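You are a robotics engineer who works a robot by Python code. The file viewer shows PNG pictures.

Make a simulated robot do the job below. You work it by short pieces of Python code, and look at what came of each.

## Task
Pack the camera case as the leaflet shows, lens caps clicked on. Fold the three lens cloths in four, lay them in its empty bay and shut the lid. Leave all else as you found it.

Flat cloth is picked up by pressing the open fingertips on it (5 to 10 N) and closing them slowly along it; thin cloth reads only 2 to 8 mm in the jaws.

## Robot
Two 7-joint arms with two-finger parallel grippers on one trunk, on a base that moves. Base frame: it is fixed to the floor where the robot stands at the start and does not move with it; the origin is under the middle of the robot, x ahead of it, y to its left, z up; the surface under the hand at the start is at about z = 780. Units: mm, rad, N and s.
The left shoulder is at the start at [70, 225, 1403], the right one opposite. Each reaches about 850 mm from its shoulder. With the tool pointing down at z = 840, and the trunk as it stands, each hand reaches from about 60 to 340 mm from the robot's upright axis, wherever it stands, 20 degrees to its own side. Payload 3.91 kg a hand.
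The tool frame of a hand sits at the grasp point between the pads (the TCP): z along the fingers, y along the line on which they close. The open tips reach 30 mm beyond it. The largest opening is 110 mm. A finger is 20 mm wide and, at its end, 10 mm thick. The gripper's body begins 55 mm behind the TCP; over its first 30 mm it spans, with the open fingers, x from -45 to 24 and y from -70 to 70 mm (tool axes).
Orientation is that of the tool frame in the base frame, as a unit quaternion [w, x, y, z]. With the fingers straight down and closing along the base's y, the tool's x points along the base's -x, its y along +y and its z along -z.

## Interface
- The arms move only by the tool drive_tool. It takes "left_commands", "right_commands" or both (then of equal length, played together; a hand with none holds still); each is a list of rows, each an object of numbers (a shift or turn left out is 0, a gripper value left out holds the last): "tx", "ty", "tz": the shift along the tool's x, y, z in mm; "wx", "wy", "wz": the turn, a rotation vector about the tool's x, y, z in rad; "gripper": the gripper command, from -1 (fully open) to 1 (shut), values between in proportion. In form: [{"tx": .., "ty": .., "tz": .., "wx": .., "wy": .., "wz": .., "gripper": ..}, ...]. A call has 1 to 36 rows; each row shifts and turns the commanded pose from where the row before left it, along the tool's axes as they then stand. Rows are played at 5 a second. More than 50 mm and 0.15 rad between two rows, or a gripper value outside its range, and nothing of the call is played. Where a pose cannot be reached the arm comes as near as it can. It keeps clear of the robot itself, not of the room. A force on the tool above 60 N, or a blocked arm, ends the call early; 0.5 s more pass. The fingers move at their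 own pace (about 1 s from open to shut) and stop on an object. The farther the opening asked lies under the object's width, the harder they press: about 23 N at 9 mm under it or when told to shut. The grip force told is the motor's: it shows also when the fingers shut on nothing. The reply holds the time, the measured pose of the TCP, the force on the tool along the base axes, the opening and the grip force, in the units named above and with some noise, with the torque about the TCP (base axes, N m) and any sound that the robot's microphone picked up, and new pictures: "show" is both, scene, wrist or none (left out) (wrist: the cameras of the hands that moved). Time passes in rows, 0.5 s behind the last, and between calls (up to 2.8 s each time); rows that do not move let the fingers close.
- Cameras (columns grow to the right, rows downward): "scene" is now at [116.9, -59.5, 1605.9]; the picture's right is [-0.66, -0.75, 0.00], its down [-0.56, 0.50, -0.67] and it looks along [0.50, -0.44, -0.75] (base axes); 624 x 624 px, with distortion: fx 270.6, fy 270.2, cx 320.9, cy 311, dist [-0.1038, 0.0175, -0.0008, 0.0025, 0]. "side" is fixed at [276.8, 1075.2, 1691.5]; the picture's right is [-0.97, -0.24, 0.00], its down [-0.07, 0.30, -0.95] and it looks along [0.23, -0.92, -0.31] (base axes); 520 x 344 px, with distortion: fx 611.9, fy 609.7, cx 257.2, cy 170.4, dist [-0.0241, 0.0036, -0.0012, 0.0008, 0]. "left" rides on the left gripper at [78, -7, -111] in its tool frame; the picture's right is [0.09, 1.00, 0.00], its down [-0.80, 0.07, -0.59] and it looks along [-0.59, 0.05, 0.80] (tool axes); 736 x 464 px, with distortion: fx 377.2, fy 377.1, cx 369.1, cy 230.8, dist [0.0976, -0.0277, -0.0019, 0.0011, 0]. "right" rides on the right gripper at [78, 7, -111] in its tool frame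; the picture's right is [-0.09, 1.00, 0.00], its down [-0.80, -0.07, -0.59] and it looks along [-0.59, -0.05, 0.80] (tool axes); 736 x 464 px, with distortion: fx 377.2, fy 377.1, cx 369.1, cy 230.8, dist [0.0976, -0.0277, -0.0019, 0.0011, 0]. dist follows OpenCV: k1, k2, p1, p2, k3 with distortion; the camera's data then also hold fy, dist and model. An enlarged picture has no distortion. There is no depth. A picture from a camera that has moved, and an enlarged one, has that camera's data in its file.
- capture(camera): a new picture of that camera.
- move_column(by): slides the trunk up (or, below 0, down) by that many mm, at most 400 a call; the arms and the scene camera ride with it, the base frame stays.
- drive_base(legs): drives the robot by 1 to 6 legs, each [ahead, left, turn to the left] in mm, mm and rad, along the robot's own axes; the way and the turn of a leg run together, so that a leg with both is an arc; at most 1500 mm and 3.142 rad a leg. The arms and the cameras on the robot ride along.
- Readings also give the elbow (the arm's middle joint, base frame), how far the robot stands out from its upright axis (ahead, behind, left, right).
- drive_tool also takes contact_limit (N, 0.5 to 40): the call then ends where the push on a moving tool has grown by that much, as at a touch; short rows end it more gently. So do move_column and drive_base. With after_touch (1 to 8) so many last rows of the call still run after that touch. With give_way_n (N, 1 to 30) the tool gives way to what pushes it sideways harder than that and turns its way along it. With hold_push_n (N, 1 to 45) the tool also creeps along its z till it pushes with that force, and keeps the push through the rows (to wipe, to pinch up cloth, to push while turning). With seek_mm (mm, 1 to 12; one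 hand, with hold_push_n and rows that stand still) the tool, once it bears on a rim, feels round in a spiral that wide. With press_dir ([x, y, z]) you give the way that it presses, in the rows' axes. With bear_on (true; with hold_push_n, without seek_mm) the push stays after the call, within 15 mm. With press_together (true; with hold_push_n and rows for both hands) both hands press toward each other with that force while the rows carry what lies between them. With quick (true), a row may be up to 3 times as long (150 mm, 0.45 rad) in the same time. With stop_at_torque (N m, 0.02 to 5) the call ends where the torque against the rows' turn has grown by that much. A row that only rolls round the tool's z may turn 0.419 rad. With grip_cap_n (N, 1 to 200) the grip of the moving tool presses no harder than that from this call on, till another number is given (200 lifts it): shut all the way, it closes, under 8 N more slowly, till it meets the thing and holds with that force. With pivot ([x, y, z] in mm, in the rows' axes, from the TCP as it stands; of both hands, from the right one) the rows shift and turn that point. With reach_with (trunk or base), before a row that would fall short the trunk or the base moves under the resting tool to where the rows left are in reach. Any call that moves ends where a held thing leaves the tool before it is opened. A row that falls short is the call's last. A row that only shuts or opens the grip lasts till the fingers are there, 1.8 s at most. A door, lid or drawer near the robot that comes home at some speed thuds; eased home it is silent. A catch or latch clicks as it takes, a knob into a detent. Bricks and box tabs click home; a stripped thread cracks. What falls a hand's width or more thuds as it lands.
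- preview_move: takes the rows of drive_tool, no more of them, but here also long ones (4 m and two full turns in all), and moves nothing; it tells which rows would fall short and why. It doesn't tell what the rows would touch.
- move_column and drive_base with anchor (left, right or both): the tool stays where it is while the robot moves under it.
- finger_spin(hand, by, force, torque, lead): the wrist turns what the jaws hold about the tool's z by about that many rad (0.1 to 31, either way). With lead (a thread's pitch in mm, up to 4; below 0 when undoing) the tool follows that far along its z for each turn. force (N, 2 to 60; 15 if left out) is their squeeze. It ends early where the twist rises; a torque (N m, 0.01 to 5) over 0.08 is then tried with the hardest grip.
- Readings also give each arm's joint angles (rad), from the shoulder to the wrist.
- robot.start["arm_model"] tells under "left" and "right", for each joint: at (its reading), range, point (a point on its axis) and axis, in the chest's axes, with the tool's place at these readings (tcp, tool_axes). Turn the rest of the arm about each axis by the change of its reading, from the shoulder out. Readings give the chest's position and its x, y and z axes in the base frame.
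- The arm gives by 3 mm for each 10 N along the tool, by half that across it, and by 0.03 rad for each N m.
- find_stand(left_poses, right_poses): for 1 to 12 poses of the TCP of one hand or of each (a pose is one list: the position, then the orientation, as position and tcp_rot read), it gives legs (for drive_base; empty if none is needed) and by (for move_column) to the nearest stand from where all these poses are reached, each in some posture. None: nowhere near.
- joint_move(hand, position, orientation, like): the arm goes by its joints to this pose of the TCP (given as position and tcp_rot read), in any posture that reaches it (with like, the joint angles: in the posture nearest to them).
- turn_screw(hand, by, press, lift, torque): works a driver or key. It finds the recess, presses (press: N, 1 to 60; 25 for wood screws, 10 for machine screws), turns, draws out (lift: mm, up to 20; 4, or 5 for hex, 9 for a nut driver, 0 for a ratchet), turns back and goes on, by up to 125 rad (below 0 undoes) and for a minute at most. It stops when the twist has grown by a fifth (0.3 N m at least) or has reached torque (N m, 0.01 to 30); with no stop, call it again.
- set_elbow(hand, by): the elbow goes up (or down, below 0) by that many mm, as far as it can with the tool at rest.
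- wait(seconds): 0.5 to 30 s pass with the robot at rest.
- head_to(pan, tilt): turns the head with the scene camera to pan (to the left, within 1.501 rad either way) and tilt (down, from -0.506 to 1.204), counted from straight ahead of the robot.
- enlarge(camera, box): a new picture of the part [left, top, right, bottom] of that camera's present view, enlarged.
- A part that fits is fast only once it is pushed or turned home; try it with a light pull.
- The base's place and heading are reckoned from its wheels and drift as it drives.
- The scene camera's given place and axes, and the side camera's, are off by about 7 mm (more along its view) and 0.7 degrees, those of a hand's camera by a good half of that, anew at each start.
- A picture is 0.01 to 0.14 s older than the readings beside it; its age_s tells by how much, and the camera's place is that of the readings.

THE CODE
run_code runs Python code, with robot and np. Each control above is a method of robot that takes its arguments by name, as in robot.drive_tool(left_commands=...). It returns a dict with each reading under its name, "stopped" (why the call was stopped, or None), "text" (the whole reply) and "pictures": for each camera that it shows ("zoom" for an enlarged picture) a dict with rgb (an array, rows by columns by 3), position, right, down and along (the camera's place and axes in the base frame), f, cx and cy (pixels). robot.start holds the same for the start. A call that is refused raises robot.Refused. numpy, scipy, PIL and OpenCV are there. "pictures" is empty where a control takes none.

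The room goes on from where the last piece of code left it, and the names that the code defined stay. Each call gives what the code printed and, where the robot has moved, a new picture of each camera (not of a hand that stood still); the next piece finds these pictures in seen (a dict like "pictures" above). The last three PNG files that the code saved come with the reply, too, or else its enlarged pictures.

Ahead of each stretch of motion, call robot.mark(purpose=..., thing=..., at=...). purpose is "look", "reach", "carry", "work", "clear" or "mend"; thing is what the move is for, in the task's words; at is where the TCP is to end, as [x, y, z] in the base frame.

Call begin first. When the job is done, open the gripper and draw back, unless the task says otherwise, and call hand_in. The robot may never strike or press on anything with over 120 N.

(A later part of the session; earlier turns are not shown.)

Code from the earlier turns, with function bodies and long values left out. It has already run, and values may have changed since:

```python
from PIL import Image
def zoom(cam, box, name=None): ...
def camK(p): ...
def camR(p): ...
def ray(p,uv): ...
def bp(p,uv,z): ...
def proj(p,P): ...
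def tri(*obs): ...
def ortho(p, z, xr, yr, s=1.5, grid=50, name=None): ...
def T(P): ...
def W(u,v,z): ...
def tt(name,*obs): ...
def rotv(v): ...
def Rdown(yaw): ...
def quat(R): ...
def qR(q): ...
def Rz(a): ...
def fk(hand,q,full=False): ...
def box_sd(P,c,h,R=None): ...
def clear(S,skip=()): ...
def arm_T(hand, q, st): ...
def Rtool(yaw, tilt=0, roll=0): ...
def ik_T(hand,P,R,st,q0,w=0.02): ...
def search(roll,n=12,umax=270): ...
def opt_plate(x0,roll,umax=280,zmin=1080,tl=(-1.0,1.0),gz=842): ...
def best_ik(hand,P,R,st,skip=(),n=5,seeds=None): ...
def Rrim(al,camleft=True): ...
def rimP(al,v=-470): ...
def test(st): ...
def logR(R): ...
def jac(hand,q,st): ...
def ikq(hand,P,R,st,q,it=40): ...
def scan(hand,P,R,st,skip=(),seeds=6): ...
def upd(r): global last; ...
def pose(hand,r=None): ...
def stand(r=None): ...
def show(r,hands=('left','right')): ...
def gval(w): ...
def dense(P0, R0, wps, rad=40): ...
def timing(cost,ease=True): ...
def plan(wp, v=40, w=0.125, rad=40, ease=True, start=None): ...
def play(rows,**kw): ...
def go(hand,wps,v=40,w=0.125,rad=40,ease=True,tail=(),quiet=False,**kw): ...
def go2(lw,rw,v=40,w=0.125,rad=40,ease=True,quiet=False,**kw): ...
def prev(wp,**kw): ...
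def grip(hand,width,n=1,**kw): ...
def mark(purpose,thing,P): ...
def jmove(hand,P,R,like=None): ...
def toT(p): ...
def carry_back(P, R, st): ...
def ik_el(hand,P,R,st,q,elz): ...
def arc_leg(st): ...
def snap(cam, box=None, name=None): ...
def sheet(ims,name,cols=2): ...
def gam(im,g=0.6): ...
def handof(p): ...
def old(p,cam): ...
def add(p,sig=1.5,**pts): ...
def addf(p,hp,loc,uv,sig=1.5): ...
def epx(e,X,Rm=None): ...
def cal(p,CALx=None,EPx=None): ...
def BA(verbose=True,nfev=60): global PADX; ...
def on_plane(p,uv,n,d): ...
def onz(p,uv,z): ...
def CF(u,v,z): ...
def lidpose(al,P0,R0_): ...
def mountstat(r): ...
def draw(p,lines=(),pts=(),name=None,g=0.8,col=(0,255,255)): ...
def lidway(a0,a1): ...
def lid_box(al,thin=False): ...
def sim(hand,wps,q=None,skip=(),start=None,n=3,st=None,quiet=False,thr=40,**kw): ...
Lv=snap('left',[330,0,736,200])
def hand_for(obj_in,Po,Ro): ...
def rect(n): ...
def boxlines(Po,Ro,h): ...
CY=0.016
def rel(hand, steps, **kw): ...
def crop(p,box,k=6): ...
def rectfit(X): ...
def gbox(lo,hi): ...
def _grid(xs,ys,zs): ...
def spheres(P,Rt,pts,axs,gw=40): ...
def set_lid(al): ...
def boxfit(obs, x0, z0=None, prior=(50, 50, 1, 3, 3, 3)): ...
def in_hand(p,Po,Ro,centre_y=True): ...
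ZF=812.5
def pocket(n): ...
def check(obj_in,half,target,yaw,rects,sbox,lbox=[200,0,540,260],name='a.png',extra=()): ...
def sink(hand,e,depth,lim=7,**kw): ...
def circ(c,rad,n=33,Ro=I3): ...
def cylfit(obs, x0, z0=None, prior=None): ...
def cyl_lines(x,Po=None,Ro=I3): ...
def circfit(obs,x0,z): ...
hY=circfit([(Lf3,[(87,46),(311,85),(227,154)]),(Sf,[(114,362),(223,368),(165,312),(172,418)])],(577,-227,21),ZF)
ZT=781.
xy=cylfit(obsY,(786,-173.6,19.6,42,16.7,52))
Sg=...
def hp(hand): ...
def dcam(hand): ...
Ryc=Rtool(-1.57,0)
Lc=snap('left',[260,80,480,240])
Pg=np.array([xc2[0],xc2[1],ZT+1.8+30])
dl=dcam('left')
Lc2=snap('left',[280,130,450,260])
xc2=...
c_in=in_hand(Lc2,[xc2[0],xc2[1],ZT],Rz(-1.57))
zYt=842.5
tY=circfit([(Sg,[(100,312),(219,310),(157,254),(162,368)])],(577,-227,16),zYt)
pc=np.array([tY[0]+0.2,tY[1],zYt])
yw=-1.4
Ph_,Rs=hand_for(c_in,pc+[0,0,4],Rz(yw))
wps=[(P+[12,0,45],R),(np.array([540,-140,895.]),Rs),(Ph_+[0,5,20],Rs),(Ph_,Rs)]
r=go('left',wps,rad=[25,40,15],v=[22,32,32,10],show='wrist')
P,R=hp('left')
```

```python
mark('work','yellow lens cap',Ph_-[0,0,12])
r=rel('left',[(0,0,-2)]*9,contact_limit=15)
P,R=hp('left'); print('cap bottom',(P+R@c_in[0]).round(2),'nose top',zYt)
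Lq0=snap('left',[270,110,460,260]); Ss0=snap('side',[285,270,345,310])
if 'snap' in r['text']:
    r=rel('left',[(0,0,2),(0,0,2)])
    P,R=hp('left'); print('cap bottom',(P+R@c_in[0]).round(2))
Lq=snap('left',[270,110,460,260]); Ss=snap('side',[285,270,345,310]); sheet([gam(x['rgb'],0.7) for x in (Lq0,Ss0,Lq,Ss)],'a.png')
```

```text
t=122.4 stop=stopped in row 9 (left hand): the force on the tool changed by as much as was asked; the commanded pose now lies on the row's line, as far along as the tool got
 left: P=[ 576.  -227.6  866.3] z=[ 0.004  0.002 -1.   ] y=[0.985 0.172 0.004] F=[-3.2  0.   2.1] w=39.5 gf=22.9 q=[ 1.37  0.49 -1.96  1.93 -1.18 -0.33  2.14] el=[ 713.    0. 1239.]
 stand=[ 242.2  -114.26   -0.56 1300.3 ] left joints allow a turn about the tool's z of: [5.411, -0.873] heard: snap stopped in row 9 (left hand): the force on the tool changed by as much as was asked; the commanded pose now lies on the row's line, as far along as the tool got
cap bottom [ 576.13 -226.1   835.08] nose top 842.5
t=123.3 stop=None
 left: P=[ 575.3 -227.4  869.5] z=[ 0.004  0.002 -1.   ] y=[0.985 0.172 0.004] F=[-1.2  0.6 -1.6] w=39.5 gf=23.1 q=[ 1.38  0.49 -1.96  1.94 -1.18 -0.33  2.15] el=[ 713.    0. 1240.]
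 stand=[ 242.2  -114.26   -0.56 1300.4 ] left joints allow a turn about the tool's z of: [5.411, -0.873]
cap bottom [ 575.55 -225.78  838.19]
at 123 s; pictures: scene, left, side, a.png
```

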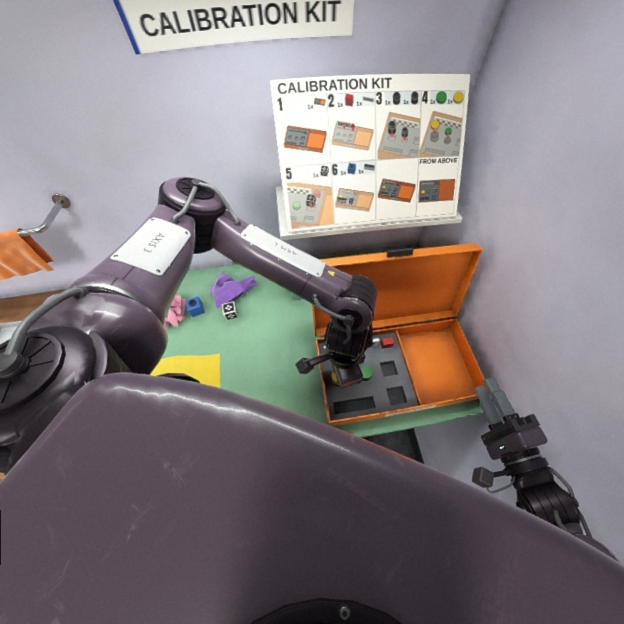

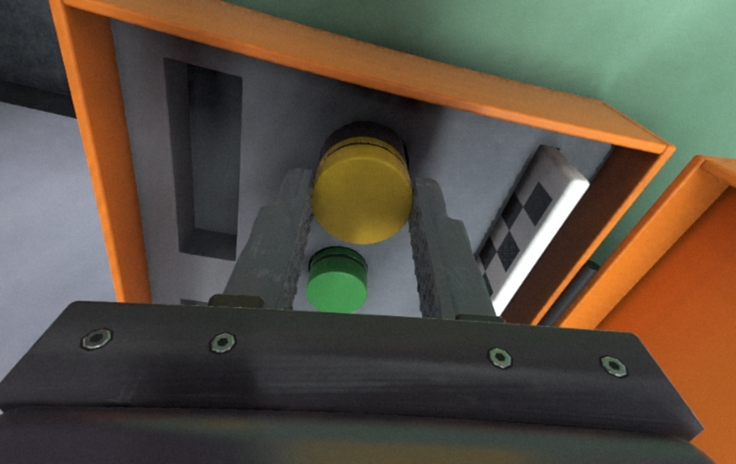

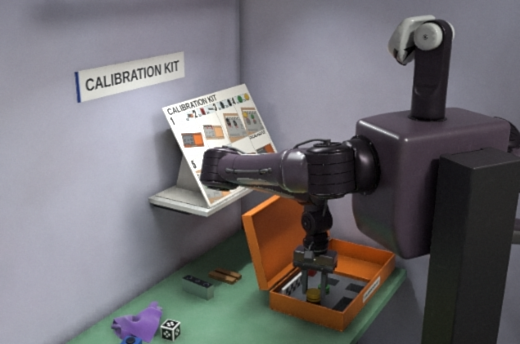

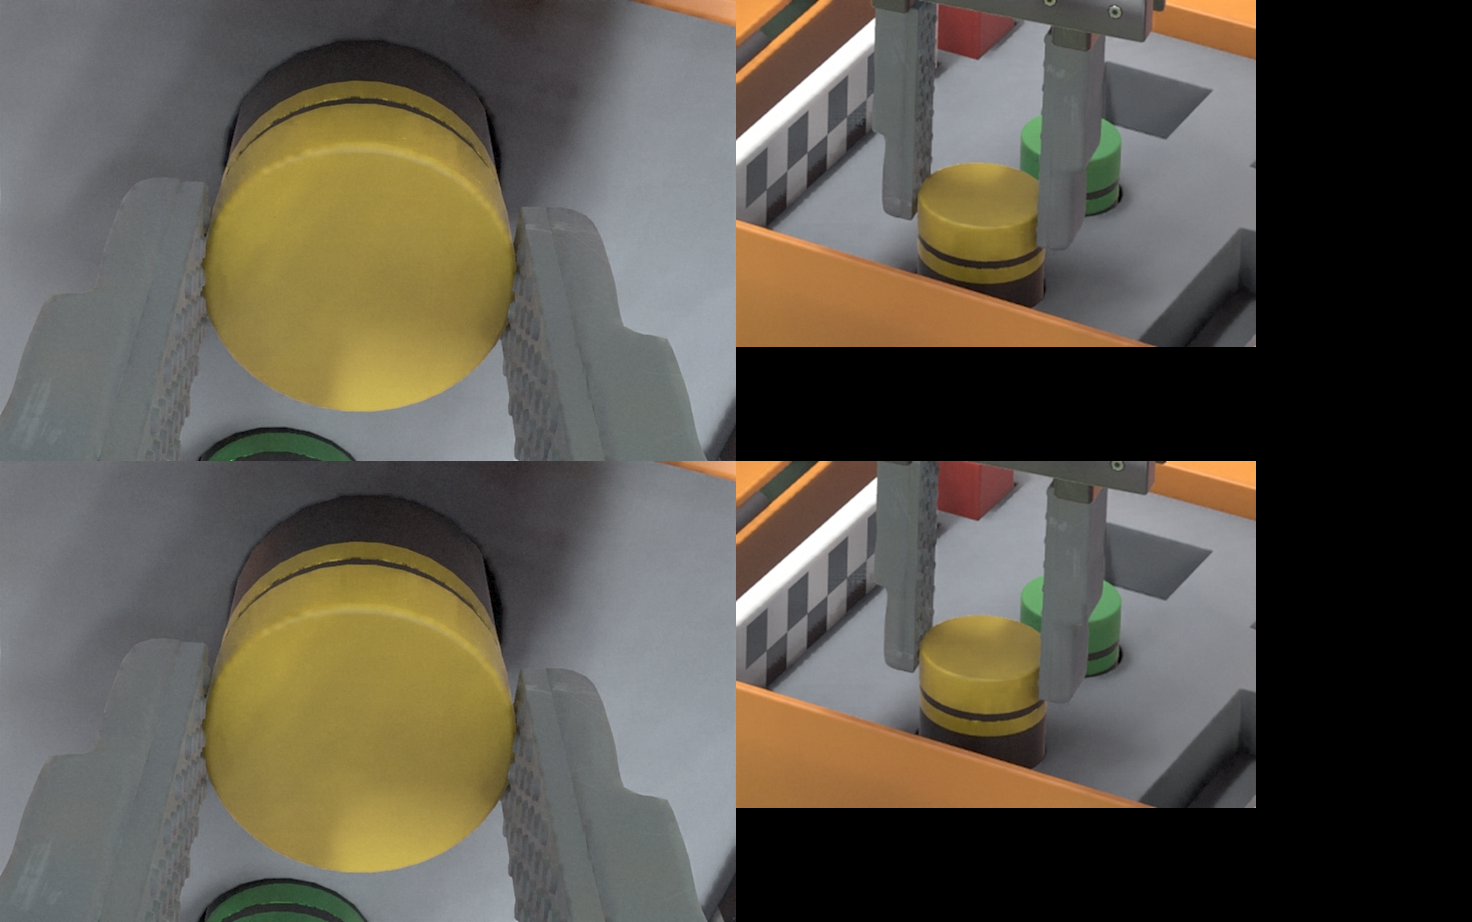

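```python
r=rel('left',[(0.4,-0.3,-3.3)])
mark('clear','yellow lens cap',pose('left')[0]+[0,0,40])
r=grip('left',54)
Sq=snap('scene',[183,275,243,335]); sheet([gam(Sq['rgb'],0.8),gam(Lv['rgb'],0.8)],'a.png')
```

```text
t=123.8 stop=None
 left: P=[ 576.  -228.3  866.4] z=[ 0.004  0.002 -1.   ] y=[0.985 0.172 0.004] F=[-2.4  1.  -0.1] w=39.5 gf=23.3 q=[ 1.37  0.48 -1.96  1.92 -1.18 -0.33  2.14] el=[ 713.   -0. 1239.]
 stand=[ 242.2  -114.26   -0.56 1300.4 ] left joints allow a turn about the tool's z of: [5.411, -0.873]
t=124.7 stop=None
 left: P=[ 576.1 -228.2  866.7] z=[ 0.004  0.002 -1.   ] y=[0.985 0.172 0.004] F=[-3.4 -0.1  0.8] w=53.5 gf=0.1 q=[ 1.37  0.48 -1.96  1.92 -1.18 -0.33  2.14] el=[ 713.   -0. 1239.]
 stand=[ 242.2  -114.26   -0.56 1300.5 ] left joints allow a turn about the tool's z of: [5.411, -0.873]
at 125 s; pictures: scene, left, side, a.png
```

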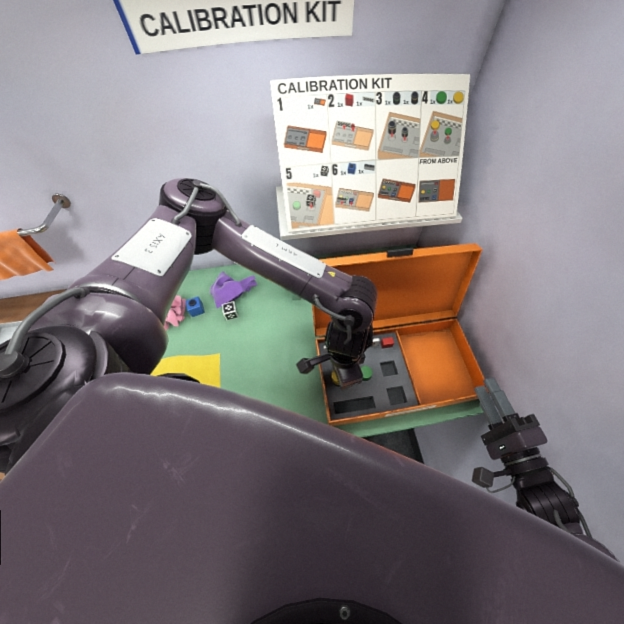

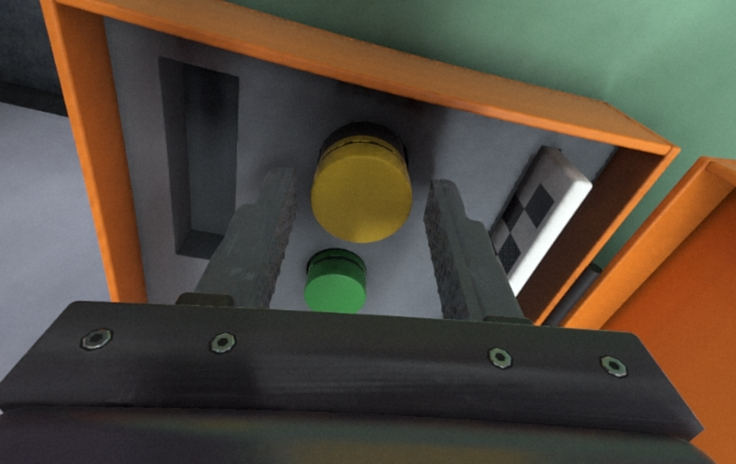

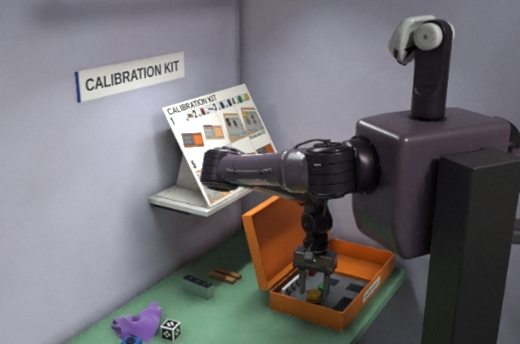

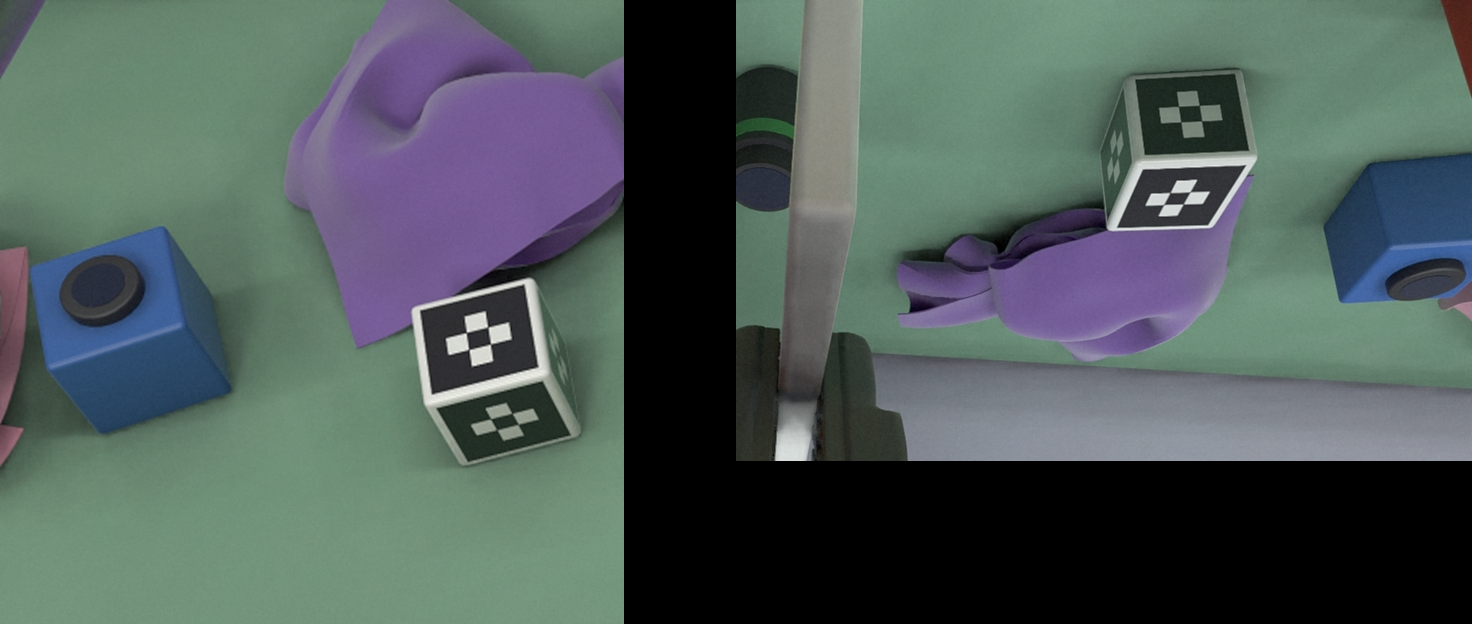

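```python
obsC=[(Sq,(1,1,1),(411,308)),(Sq,(1,-1,1),(532,277)),(Sq,(-1,-1,1),(551,370)),(Sq,(-1,1,1),(426,404)),(Sq,(-1,1,0),(462,467)),(Sq,(-1,-1,0),(582,434)),
 (Lv,(-1,-1,0),(389,74)),(Lv,(-1,1,0),(507,68)),(Lv,(-1,-1,1),(397,160)),(Lv,(-1,1,1),(522,154)),(Lv,(1,-1,1),(369,232)),(Lv,(1,1,1),(477,229))]
xk=boxfit(obsC,(838,62,0.1,37,37,37))
obsB=[(Sq,(1,1,1),(30,267)),(Sq,(1,-1,1),(165,226)),(Sq,(-1,-1,1),(187,327)),(Sq,(-1,1,1),(49,368)),(Sq,(-1,1,0),(104,434)),(Sq,(-1,-1,0),(232,392))]
xb=boxfit(obsB,(870,175,0.2,41,41,41))
P,R=pose('left'); Rk_=Rtool(xk[2],0.15); tip=np.array([xk[0],xk[1],ZT+xk[5]-12.5]); Pg=tip-30*Rk_[:,2]; pre=Pg-40*Rk_[:,2]
wps=[(P+[0,0,30],R),(np.array([650,-100,905.]),Rtool(-0.9,0.05),60),(pre+[-10,-10,10],Rk_),(pre,Rk_)]
sim('left',wps,rad=[15,80,10],v=[18,42,42,20],thr=60)
mark('reach','marker cube',Pg)
r=go('left',wps,rad=[15,80,10],v=[18,42,42,20],show='wrist')
Lk=snap('left',[250,60,490,250]); sheet([gam(Lk['rgb'],0.9),draw(Lk,boxlines(np.array([xk[0],xk[1],ZT+xk[5]/2]),Rz(xk[2]),xk[3:]/2),g=0.9)],'a.png')
```

```text
fit [836.245  68.485   0.182  37.786  37.577  36.06 ] res mm 0.9
fit [866.167 183.219   0.266  40.857  40.75   38.499] res mm 0.62
17 rows {'lidL': (50, 3)} jm 0.24 q [ 1.42  1.39 -1.96  1.71 -0.96 -0.23  2.59] el [ 633.  252. 1281.]
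t=129.2 stop=None
 left: P=[825.9  65.4 874. ] z=[ 0.142  0.023 -0.99 ] y=[-0.176  0.984 -0.002] F=[-2.   1.3  0.1] w=59.8 gf=0.0 q=[ 1.33  1.41 -1.86  1.72 -0.97 -0.23  2.57] el=[ 630.  252. 1280.]
 stand=[ 242.2  -114.26   -0.56 1301.2 ] left joints allow a turn about the tool's z of: [5.585, -0.349]
at 129 s; pictures: scene, left, side, a.png
```

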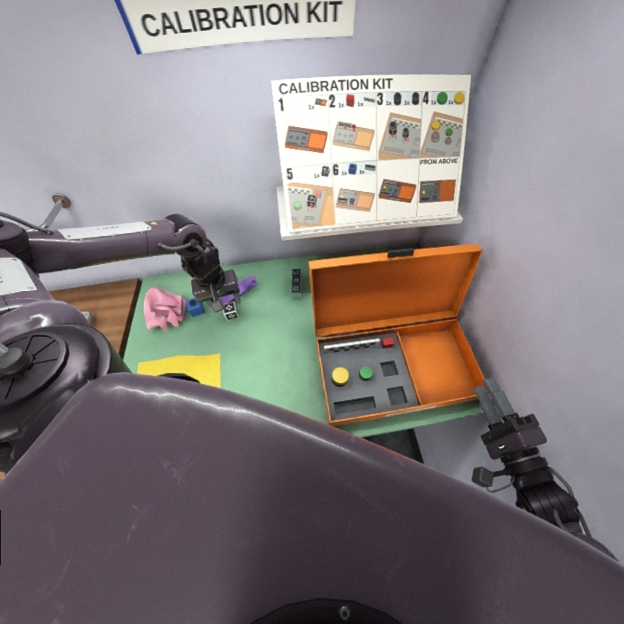

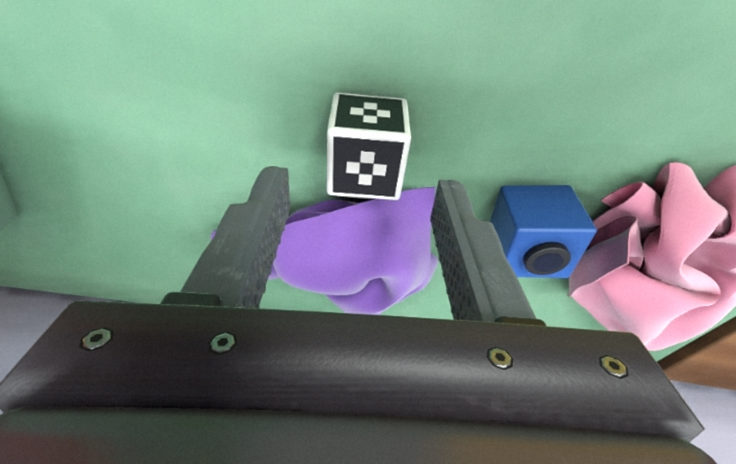

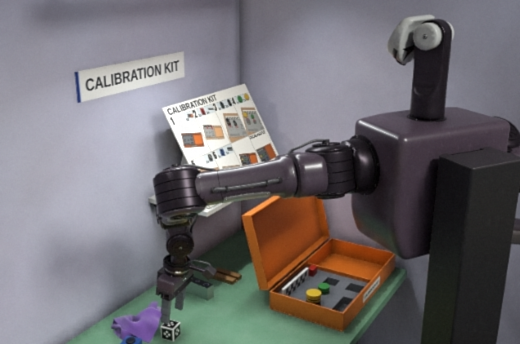

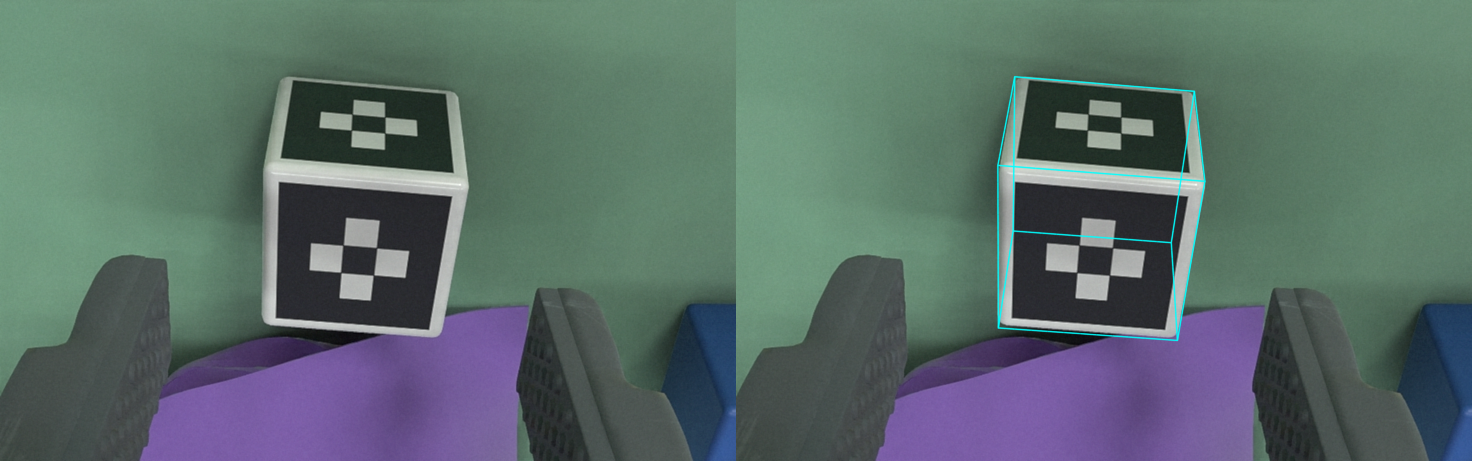

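```python
dl=dcam('left'); xk[5]=36.8
r=go('left',[(Pg-dl,Rk_,50)],v=18,contact_limit=8)
if not r['stopped']: r=grip('left',0)
Lk2=snap('left',[250,90,490,280]); im1=draw(Lk2,boxlines(np.array([xk[0],xk[1],ZT+xk[5]/2]),Rz(xk[2]),xk[3:]/2),g=0.9); Image.fromarray(im1).save('b.png')
k_in=in_hand(Lk2,[xk[0],xk[1],ZT],Rz(xk[2]))
if abs(r['left_grip_width']-37)<2:
    pc=pocket('cube'); yw=CY-np.pi/2
    Ph_,Rs=hand_for(k_in,[pc[0],pc[1],ZF+4],Rz(yw))
    P,R=pose('left')
    wps=[(P+[-6,0,45],R),(np.array([640,-90,918.]),Rtool(-0.9,0.15)),(np.array([590,-310,915.]),Rs),(Ph_+[0,0,35],Rs),(Ph_,Rs)]
    sim('left',wps,rad=[25,100,40,15],v=[22,45,45,25,12],thr=50)
    mark('carry','marker cube',Ph_-[0,0,25])
    r=go('left',wps,rad=[25,100,40,15],v=[22,45,45,25,12],show='wrist')
    Po,Ro,Lq,Sq2=check(k_in,xk[3:]/2,pc,yw,[rect('red'),rect('cube'),rect('blue')],[360,340,420,400],lbox=[230,60,510,280])
```

```text
t=131.6 stop=None
 left: P=[832.1  68.4 832.8] z=[ 0.148  0.033 -0.988] y=[-0.185  0.983  0.005] F=[-0.9 -0.9 -0.7] w=49.7 gf=0.0 q=[ 1.32  1.32 -1.99  1.61 -0.84 -0.22  2.57] el=[ 646.  234. 1271.]
 stand=[ 242.2  -114.26   -0.56 1301.1 ] left joints allow a turn about the tool's z of: [5.585, -0.349]
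t=132.8 stop=None
 left: P=[832.5  67.9 832.8] z=[ 0.15   0.032 -0.988] y=[-0.185  0.983  0.004] F=[-1.3 -0.6  0. ] w=37.1 gf=22.8 q=[ 1.32  1.32 -1.98  1.61 -0.83 -0.22  2.57] el=[ 646.  234. 1271.]
 stand=[ 242.2  -114.26   -0.56 1301.1 ] left joints allow a turn about the tool's z of: [5.585, -0.349]
in hand [ 4.26 -0.34 52.35]
22 rows {} jm 0.28 q [ 1.36  0.22 -1.89  1.57 -1.06 -0.26  1.89] el [ 690.  -73. 1233.]
t=138.4 stop=None
 left: P=[ 584.9 -357.8  869.6] z=[ 0.003 -0.154 -0.988] y=[ 1.     0.018 -0.   ] F=[-2.   0.4 -0.6] w=37.1 gf=22.4 q=[ 1.37  0.24 -1.9   1.61 -1.05 -0.26  1.9 ] el=[ 694.  -72. 1236.]
 stand=[ 242.2  -114.26   -0.56 1301.  ] left joints allow a turn about the tool's z of: [5.411, -1.222]
obj [ 585.14 -360.88  817.86] target [ 586.08 -362.    812.49] err [-0.94  1.11  5.37] rot err [ 0.0001  0.0027 -0.002 ]
at 138 s; pictures: scene, left, side, b.png, a.png
```

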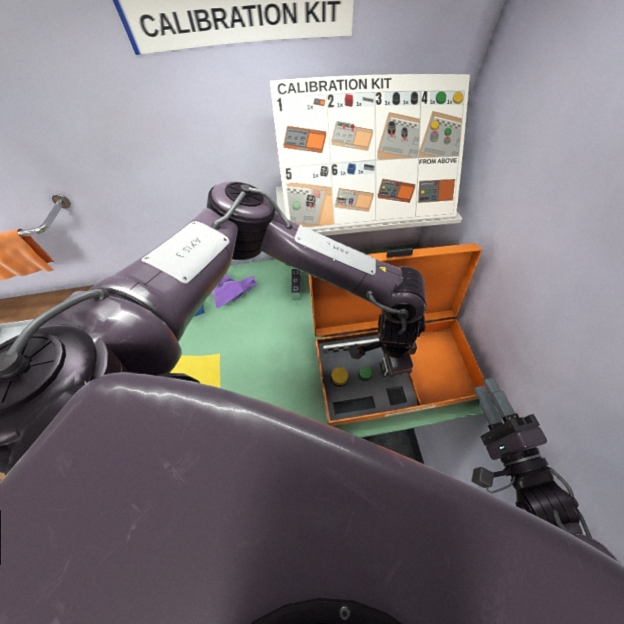

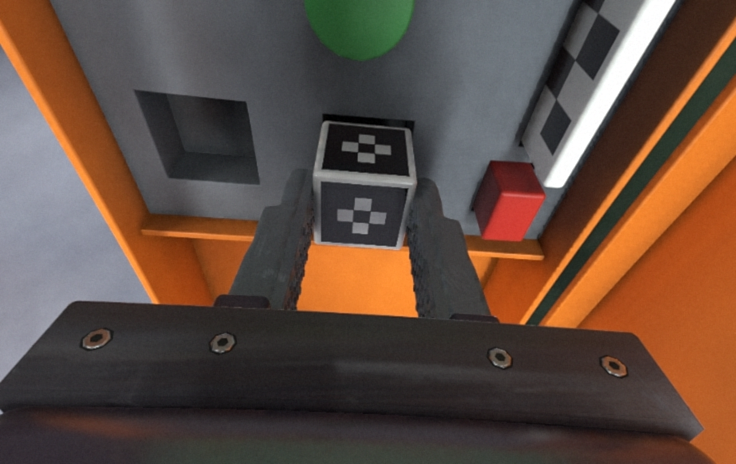

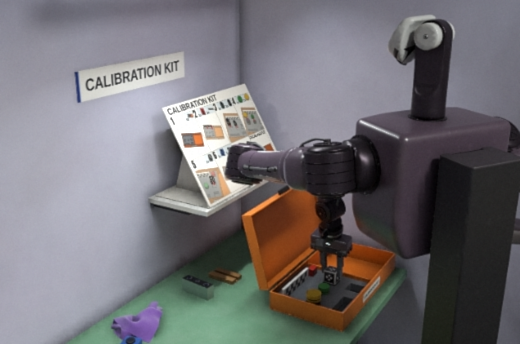

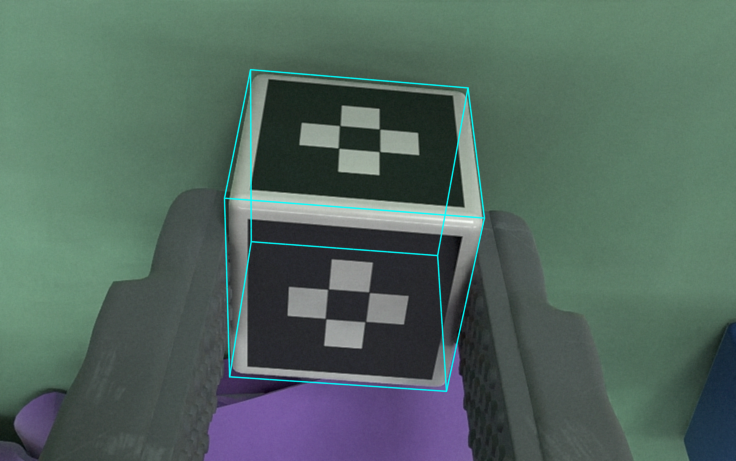

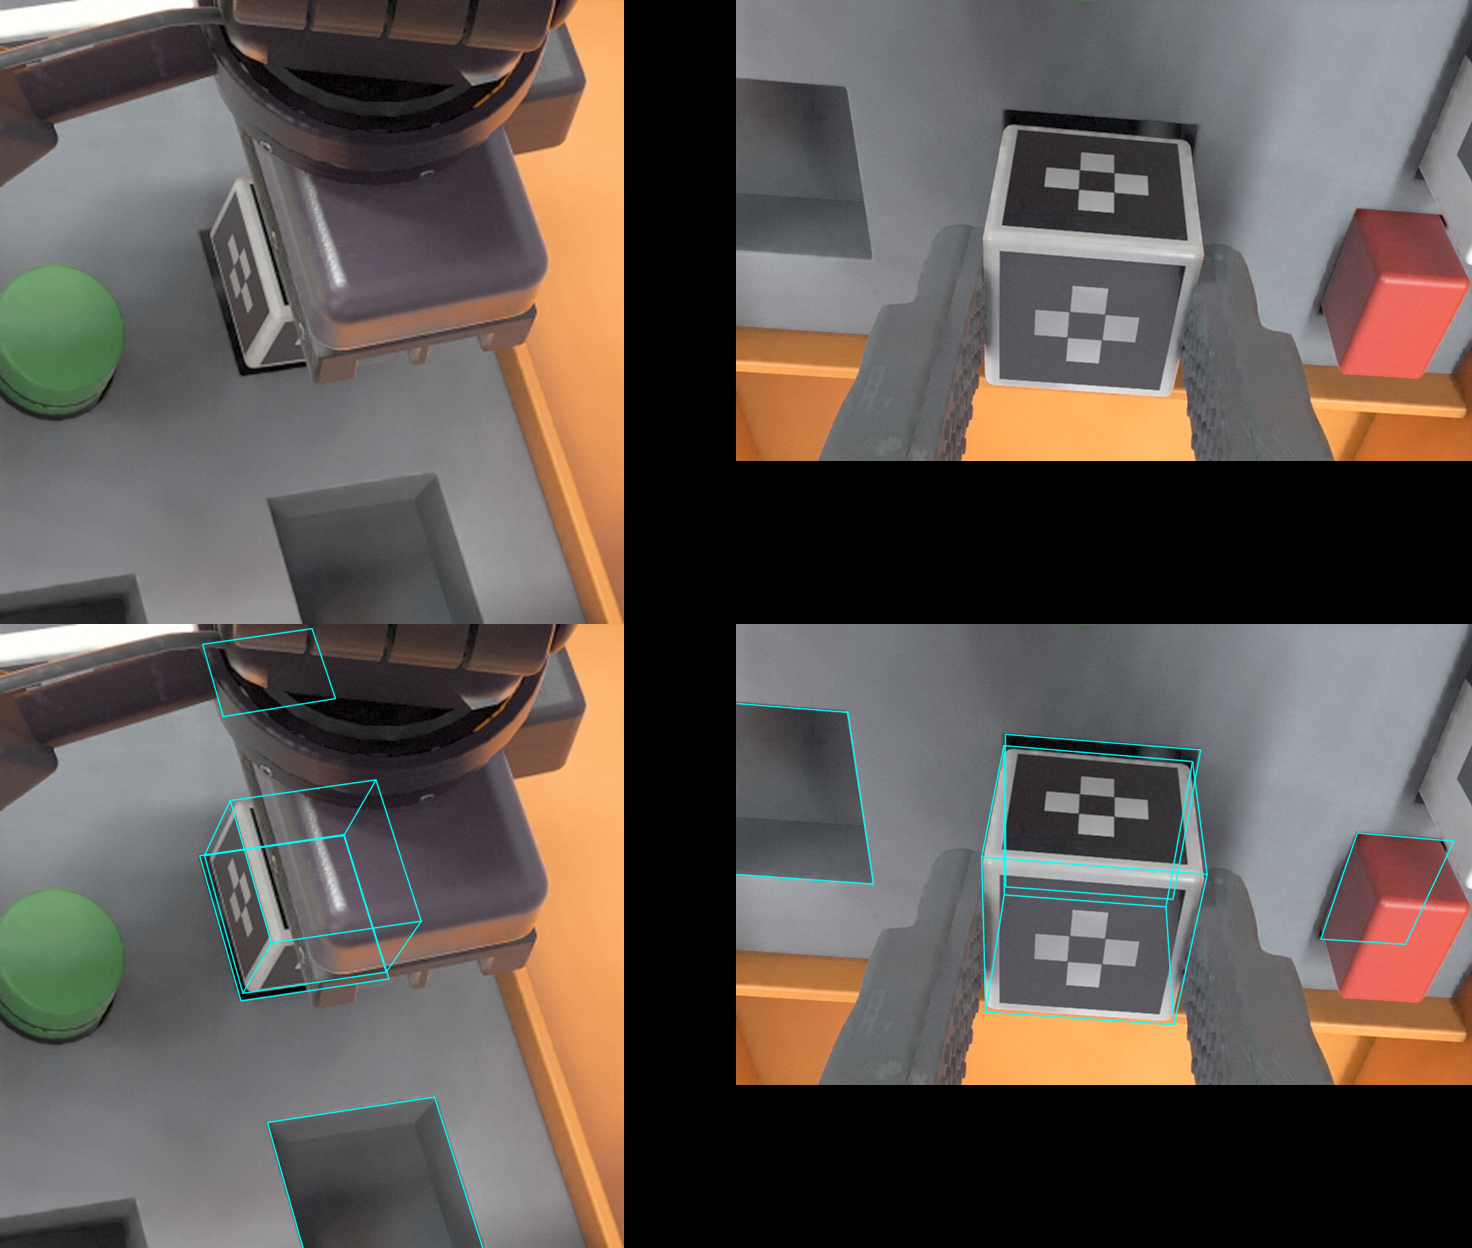

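```python
r=sink('left',(-0.75,0.65),Po[2]-791.6)
P,R=hp('left'); zb=(P+R@k_in[0]); print('base',zb.round(1))
if zb[2]<795:
    mark('clear','marker cube',P+[0,20,50])
    r=grip('left',48)
    P,R=pose('left')
    Rb_=Rtool(xb[2]-np.pi/2,0.15); tip=np.array([xb[0],xb[1],ZT+xb[5]-14]); Pg=tip-30*Rb_[:,2]; pre=Pg-45*Rb_[:,2]
    wps=[(P+[0,3,38],R),(np.array([600,-280,905.]),R,64),(np.array([680,-50,912.]),R),(pre+[-10,-10,15],Rb_),(pre,Rb_)]
    sim('left',wps,rad=[15,50,100,12],v=[18,35,45,45,20],thr=60)
    mark('reach','blue camera',Pg)
    r=go('left',wps,rad=[15,50,100,12],v=[18,35,45,45,20],show='wrist')
    Lk=snap('left',[250,60,490,250]); Sq3=snap('scene',[325,335,425,425])
    sheet([gam(Lk['rgb'],0.9),draw(Lk,boxlines(np.array([xb[0],xb[1],ZT+xb[5]/2]),Rz(xb[2]),xb[3:]/2),g=0.9),gam(Sq3['rgb'],0.8)],'a.png')
```

```text
t=141.1 stop=stopped in row 8 (left hand): the force on the tool changed by as much as was asked; the commanded pose now lies on the row's line, as far along as the tool got
 left: P=[ 585.8 -358.4  845.2] z=[ 0.004 -0.152 -0.988] y=[1.    0.018 0.001] F=[-2.9  2.1  0.4] w=37.1 gf=22.6 q=[ 1.33  0.22 -1.92  1.55 -1.   -0.28  1.86] el=[ 688.  -74. 1222.]
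 stand=[ 242.2  -114.26   -0.56 1301.  ] left joints allow a turn about the tool's z of: [5.236, -1.571] stopped in row 8 (left hand): the force on the tool changed by as much as was asked; the commanded pose now lies on the row's line, as far along as the tool got
base [ 586.1 -361.6  793.4]
t=141.9 stop=None
 left: P=[ 586.4 -358.6  845.2] z=[ 0.002 -0.151 -0.989] y=[ 1.     0.018 -0.001] F=[-2.5  1.9  0.7] w=47.9 gf=0.0 q=[ 1.32  0.22 -1.92  1.54 -1.   -0.28  1.86] el=[ 689.  -76. 1222.]
 stand=[ 242.2  -114.26   -0.56 1301.1 ] left joints allow a turn about the tool's z of: [5.236, -1.571]
19 rows {'lid': (48, 7), 'plate': (59, 0), 'lidL': (24, 7), 'lidT': (58, 7)} jm 0.35 q [ 1.53  1.51 -2.1   1.32 -0.92  0.25  0.69] el [ 608.  275. 1289.]
t=146.2 stop=None
 left: P=[863.6 195.8 878.9] z=[ 0.043 -0.15  -0.988] y=[0.965 0.262 0.002] F=[-3.3 -0.3  0. ] w=64.0 gf=0.0 q=[ 1.35  1.53 -1.91  1.32 -0.92  0.24  0.67] el=[ 604.  275. 1288.]
 stand=[ 242.2  -114.26   -0.56 1300.9 ] left joints allow a turn about the tool's z of: [3.665, -2.269]
at 146 s; pictures: scene, left, side, a.png
```

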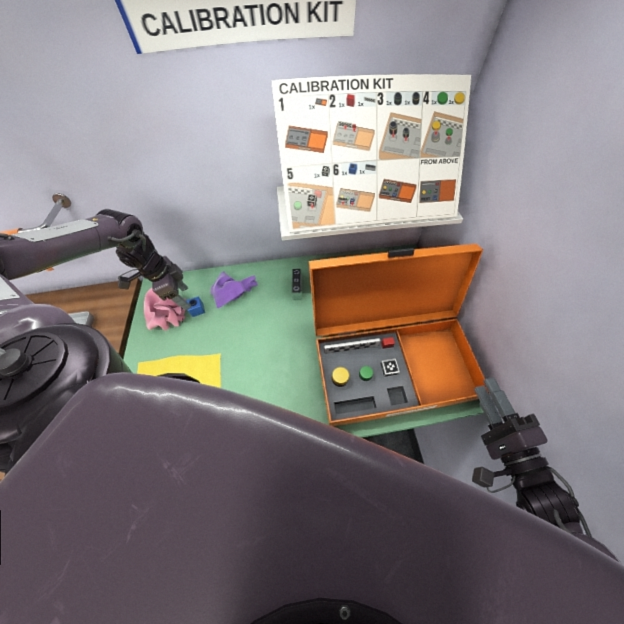

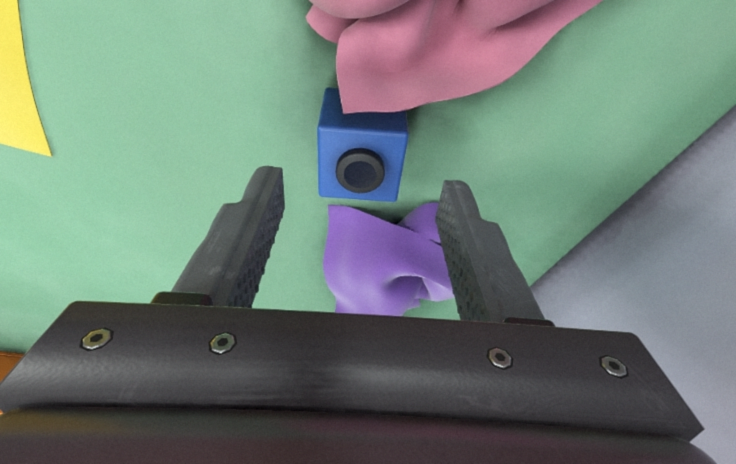

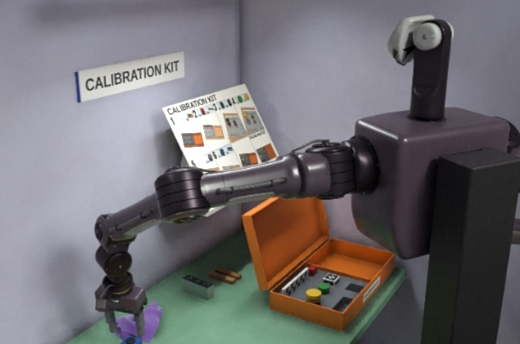

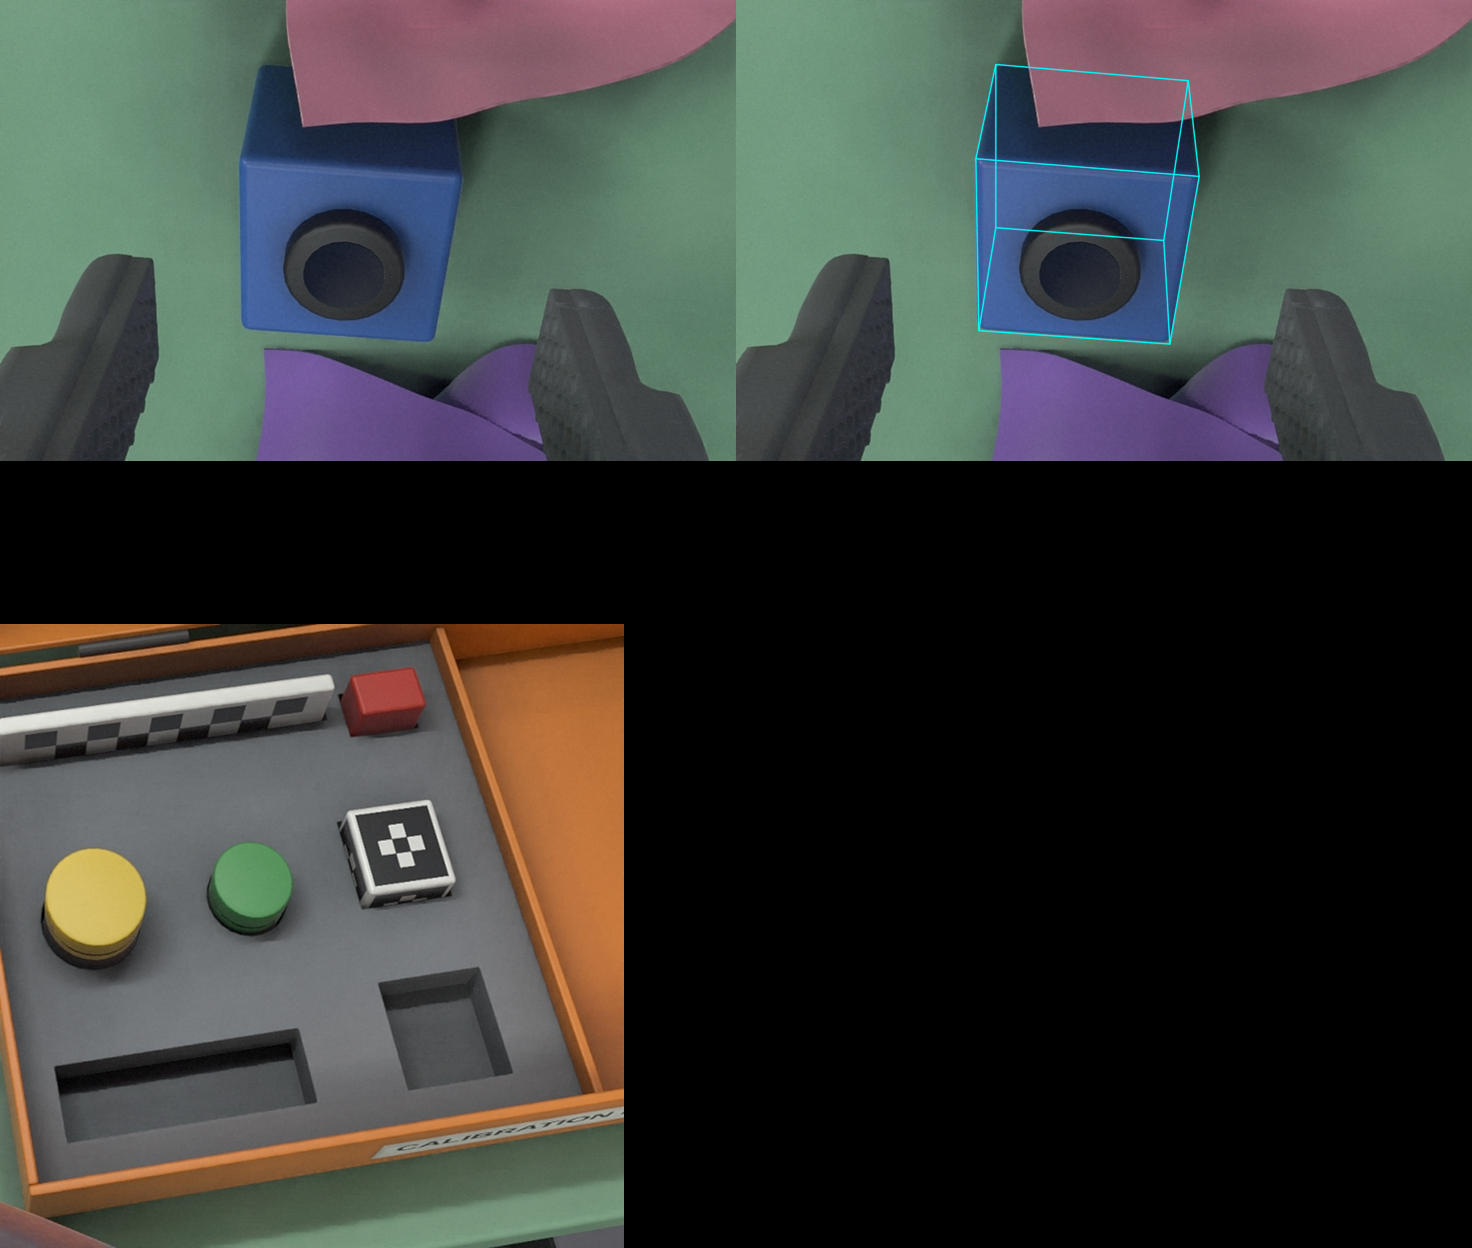

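```python
print('front wall inner',[onz(Sq3,uv,z) for uv in [(36,560),(590,472)] for z in (831,835)],'divider',onz(Sq3,(592,470),833),onz(Sq3,(437,8),833))
dl=dcam('left')
r=go('left',[(Pg-dl,Rb_,54)],v=18,contact_limit=8)
if not r['stopped']: r=grip('left',0)
Lk2=snap('left',[250,90,490,280]); im1=draw(Lk2,boxlines(np.array([xb[0],xb[1],ZT+xb[5]/2]),Rz(xb[2]),xb[3:]/2),g=0.9); Image.fromarray(im1).save('b.png')
b_in=in_hand(Lk2,[xb[0],xb[1],ZT],Rz(xb[2]-np.pi/2))
if abs(r['left_grip_width']-40.5)<2:
    pc=pocket('blue'); yw=CY-np.pi/2
    Ph_,Rs=hand_for(b_in,[pc[0],pc[1],ZF+4],Rz(yw))
    P,R=pose('left')
    wps=[(P+[-4,-8,55],R),(np.array([600,-80,920.]),Rs),(np.array([520,-290,915.]),Rs),(Ph_+[0,0,35],Rs),(Ph_,Rs)]
    sim('left',wps,rad=[25,100,40,15],v=[22,45,45,25,12],thr=50)
    mark('carry','blue camera',Ph_-[0,0,25])
    r=go('left',wps,rad=[25,100,40,15],v=[22,45,45,25,12],show='wrist')
    Po,Ro,Lq,Sq2=check(b_in,xb[3:]/2,pc,yw,[rect('bar'),rect('cube'),rect('blue')],[365,365,425,425],lbox=[230,60,510,280])
```

```text
front wall inner [array([ 472.3, -187.4,  831. ]), array([ 471.6, -187.2,  835. ]), array([ 475.7, -406.7,  831. ]), array([ 475. , -405.1,  835. ])] divider [ 476.  -406.9  833. ] [ 681.5 -404.1  833. ]
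t=149.0 stop=None
 left: P=[863.6 185.7 834.9] z=[ 0.038 -0.143 -0.989] y=[ 0.965  0.261 -0.001] F=[-1.9  1.2 -0.6] w=53.9 gf=0.1 q=[ 1.24  1.43 -1.95  1.26 -0.78  0.27  0.74] el=[ 623.  257. 1274.]
 stand=[ 242.2  -114.26   -0.56 1300.9 ] left joints allow a turn about the tool's z of: [3.84, -2.269]
t=150.3 stop=None
 left: P=[864.5 186.1 834.8] z=[ 0.035 -0.144 -0.989] y=[ 0.965  0.264 -0.004] F=[-2.3 -0.   1. ] w=41.3 gf=23.0 q=[ 1.24  1.43 -1.95  1.25 -0.78  0.28  0.74] el=[ 624.  257. 1274.]
 stand=[ 242.2  -114.26   -0.56 1300.9 ] left joints allow a turn about the tool's z of: [3.84, -2.269]
in hand [ 4.37  0.77 54.29]
23 rows {} jm 0.18 q [ 1.26  0.13 -1.81  1.64 -1.17 -0.39  2.02] el [ 672.  -92. 1205.]
t=155.9 stop=None
 left: P=[ 512.  -359.3  868.3] z=[ 0.004 -0.145 -0.989] y=[1.    0.015 0.002] F=[-2.2  0.9 -0.8] w=41.3 gf=22.9 q=[ 1.3   0.13 -1.87  1.67 -1.13 -0.37  2.07] el=[ 675.  -99. 1216.]
 stand=[ 242.2  -114.26   -0.56 1300.6 ] left joints allow a turn about the tool's z of: [3.84, -1.047]
obj [ 512.43 -362.35  814.5 ] target [ 513.09 -363.51  812.48] err [-0.66  1.16  2.02] rot err [ 0.0036 -0.0046 -0.0008]
at 156 s; pictures: scene, left, side, b.png, a.png
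```

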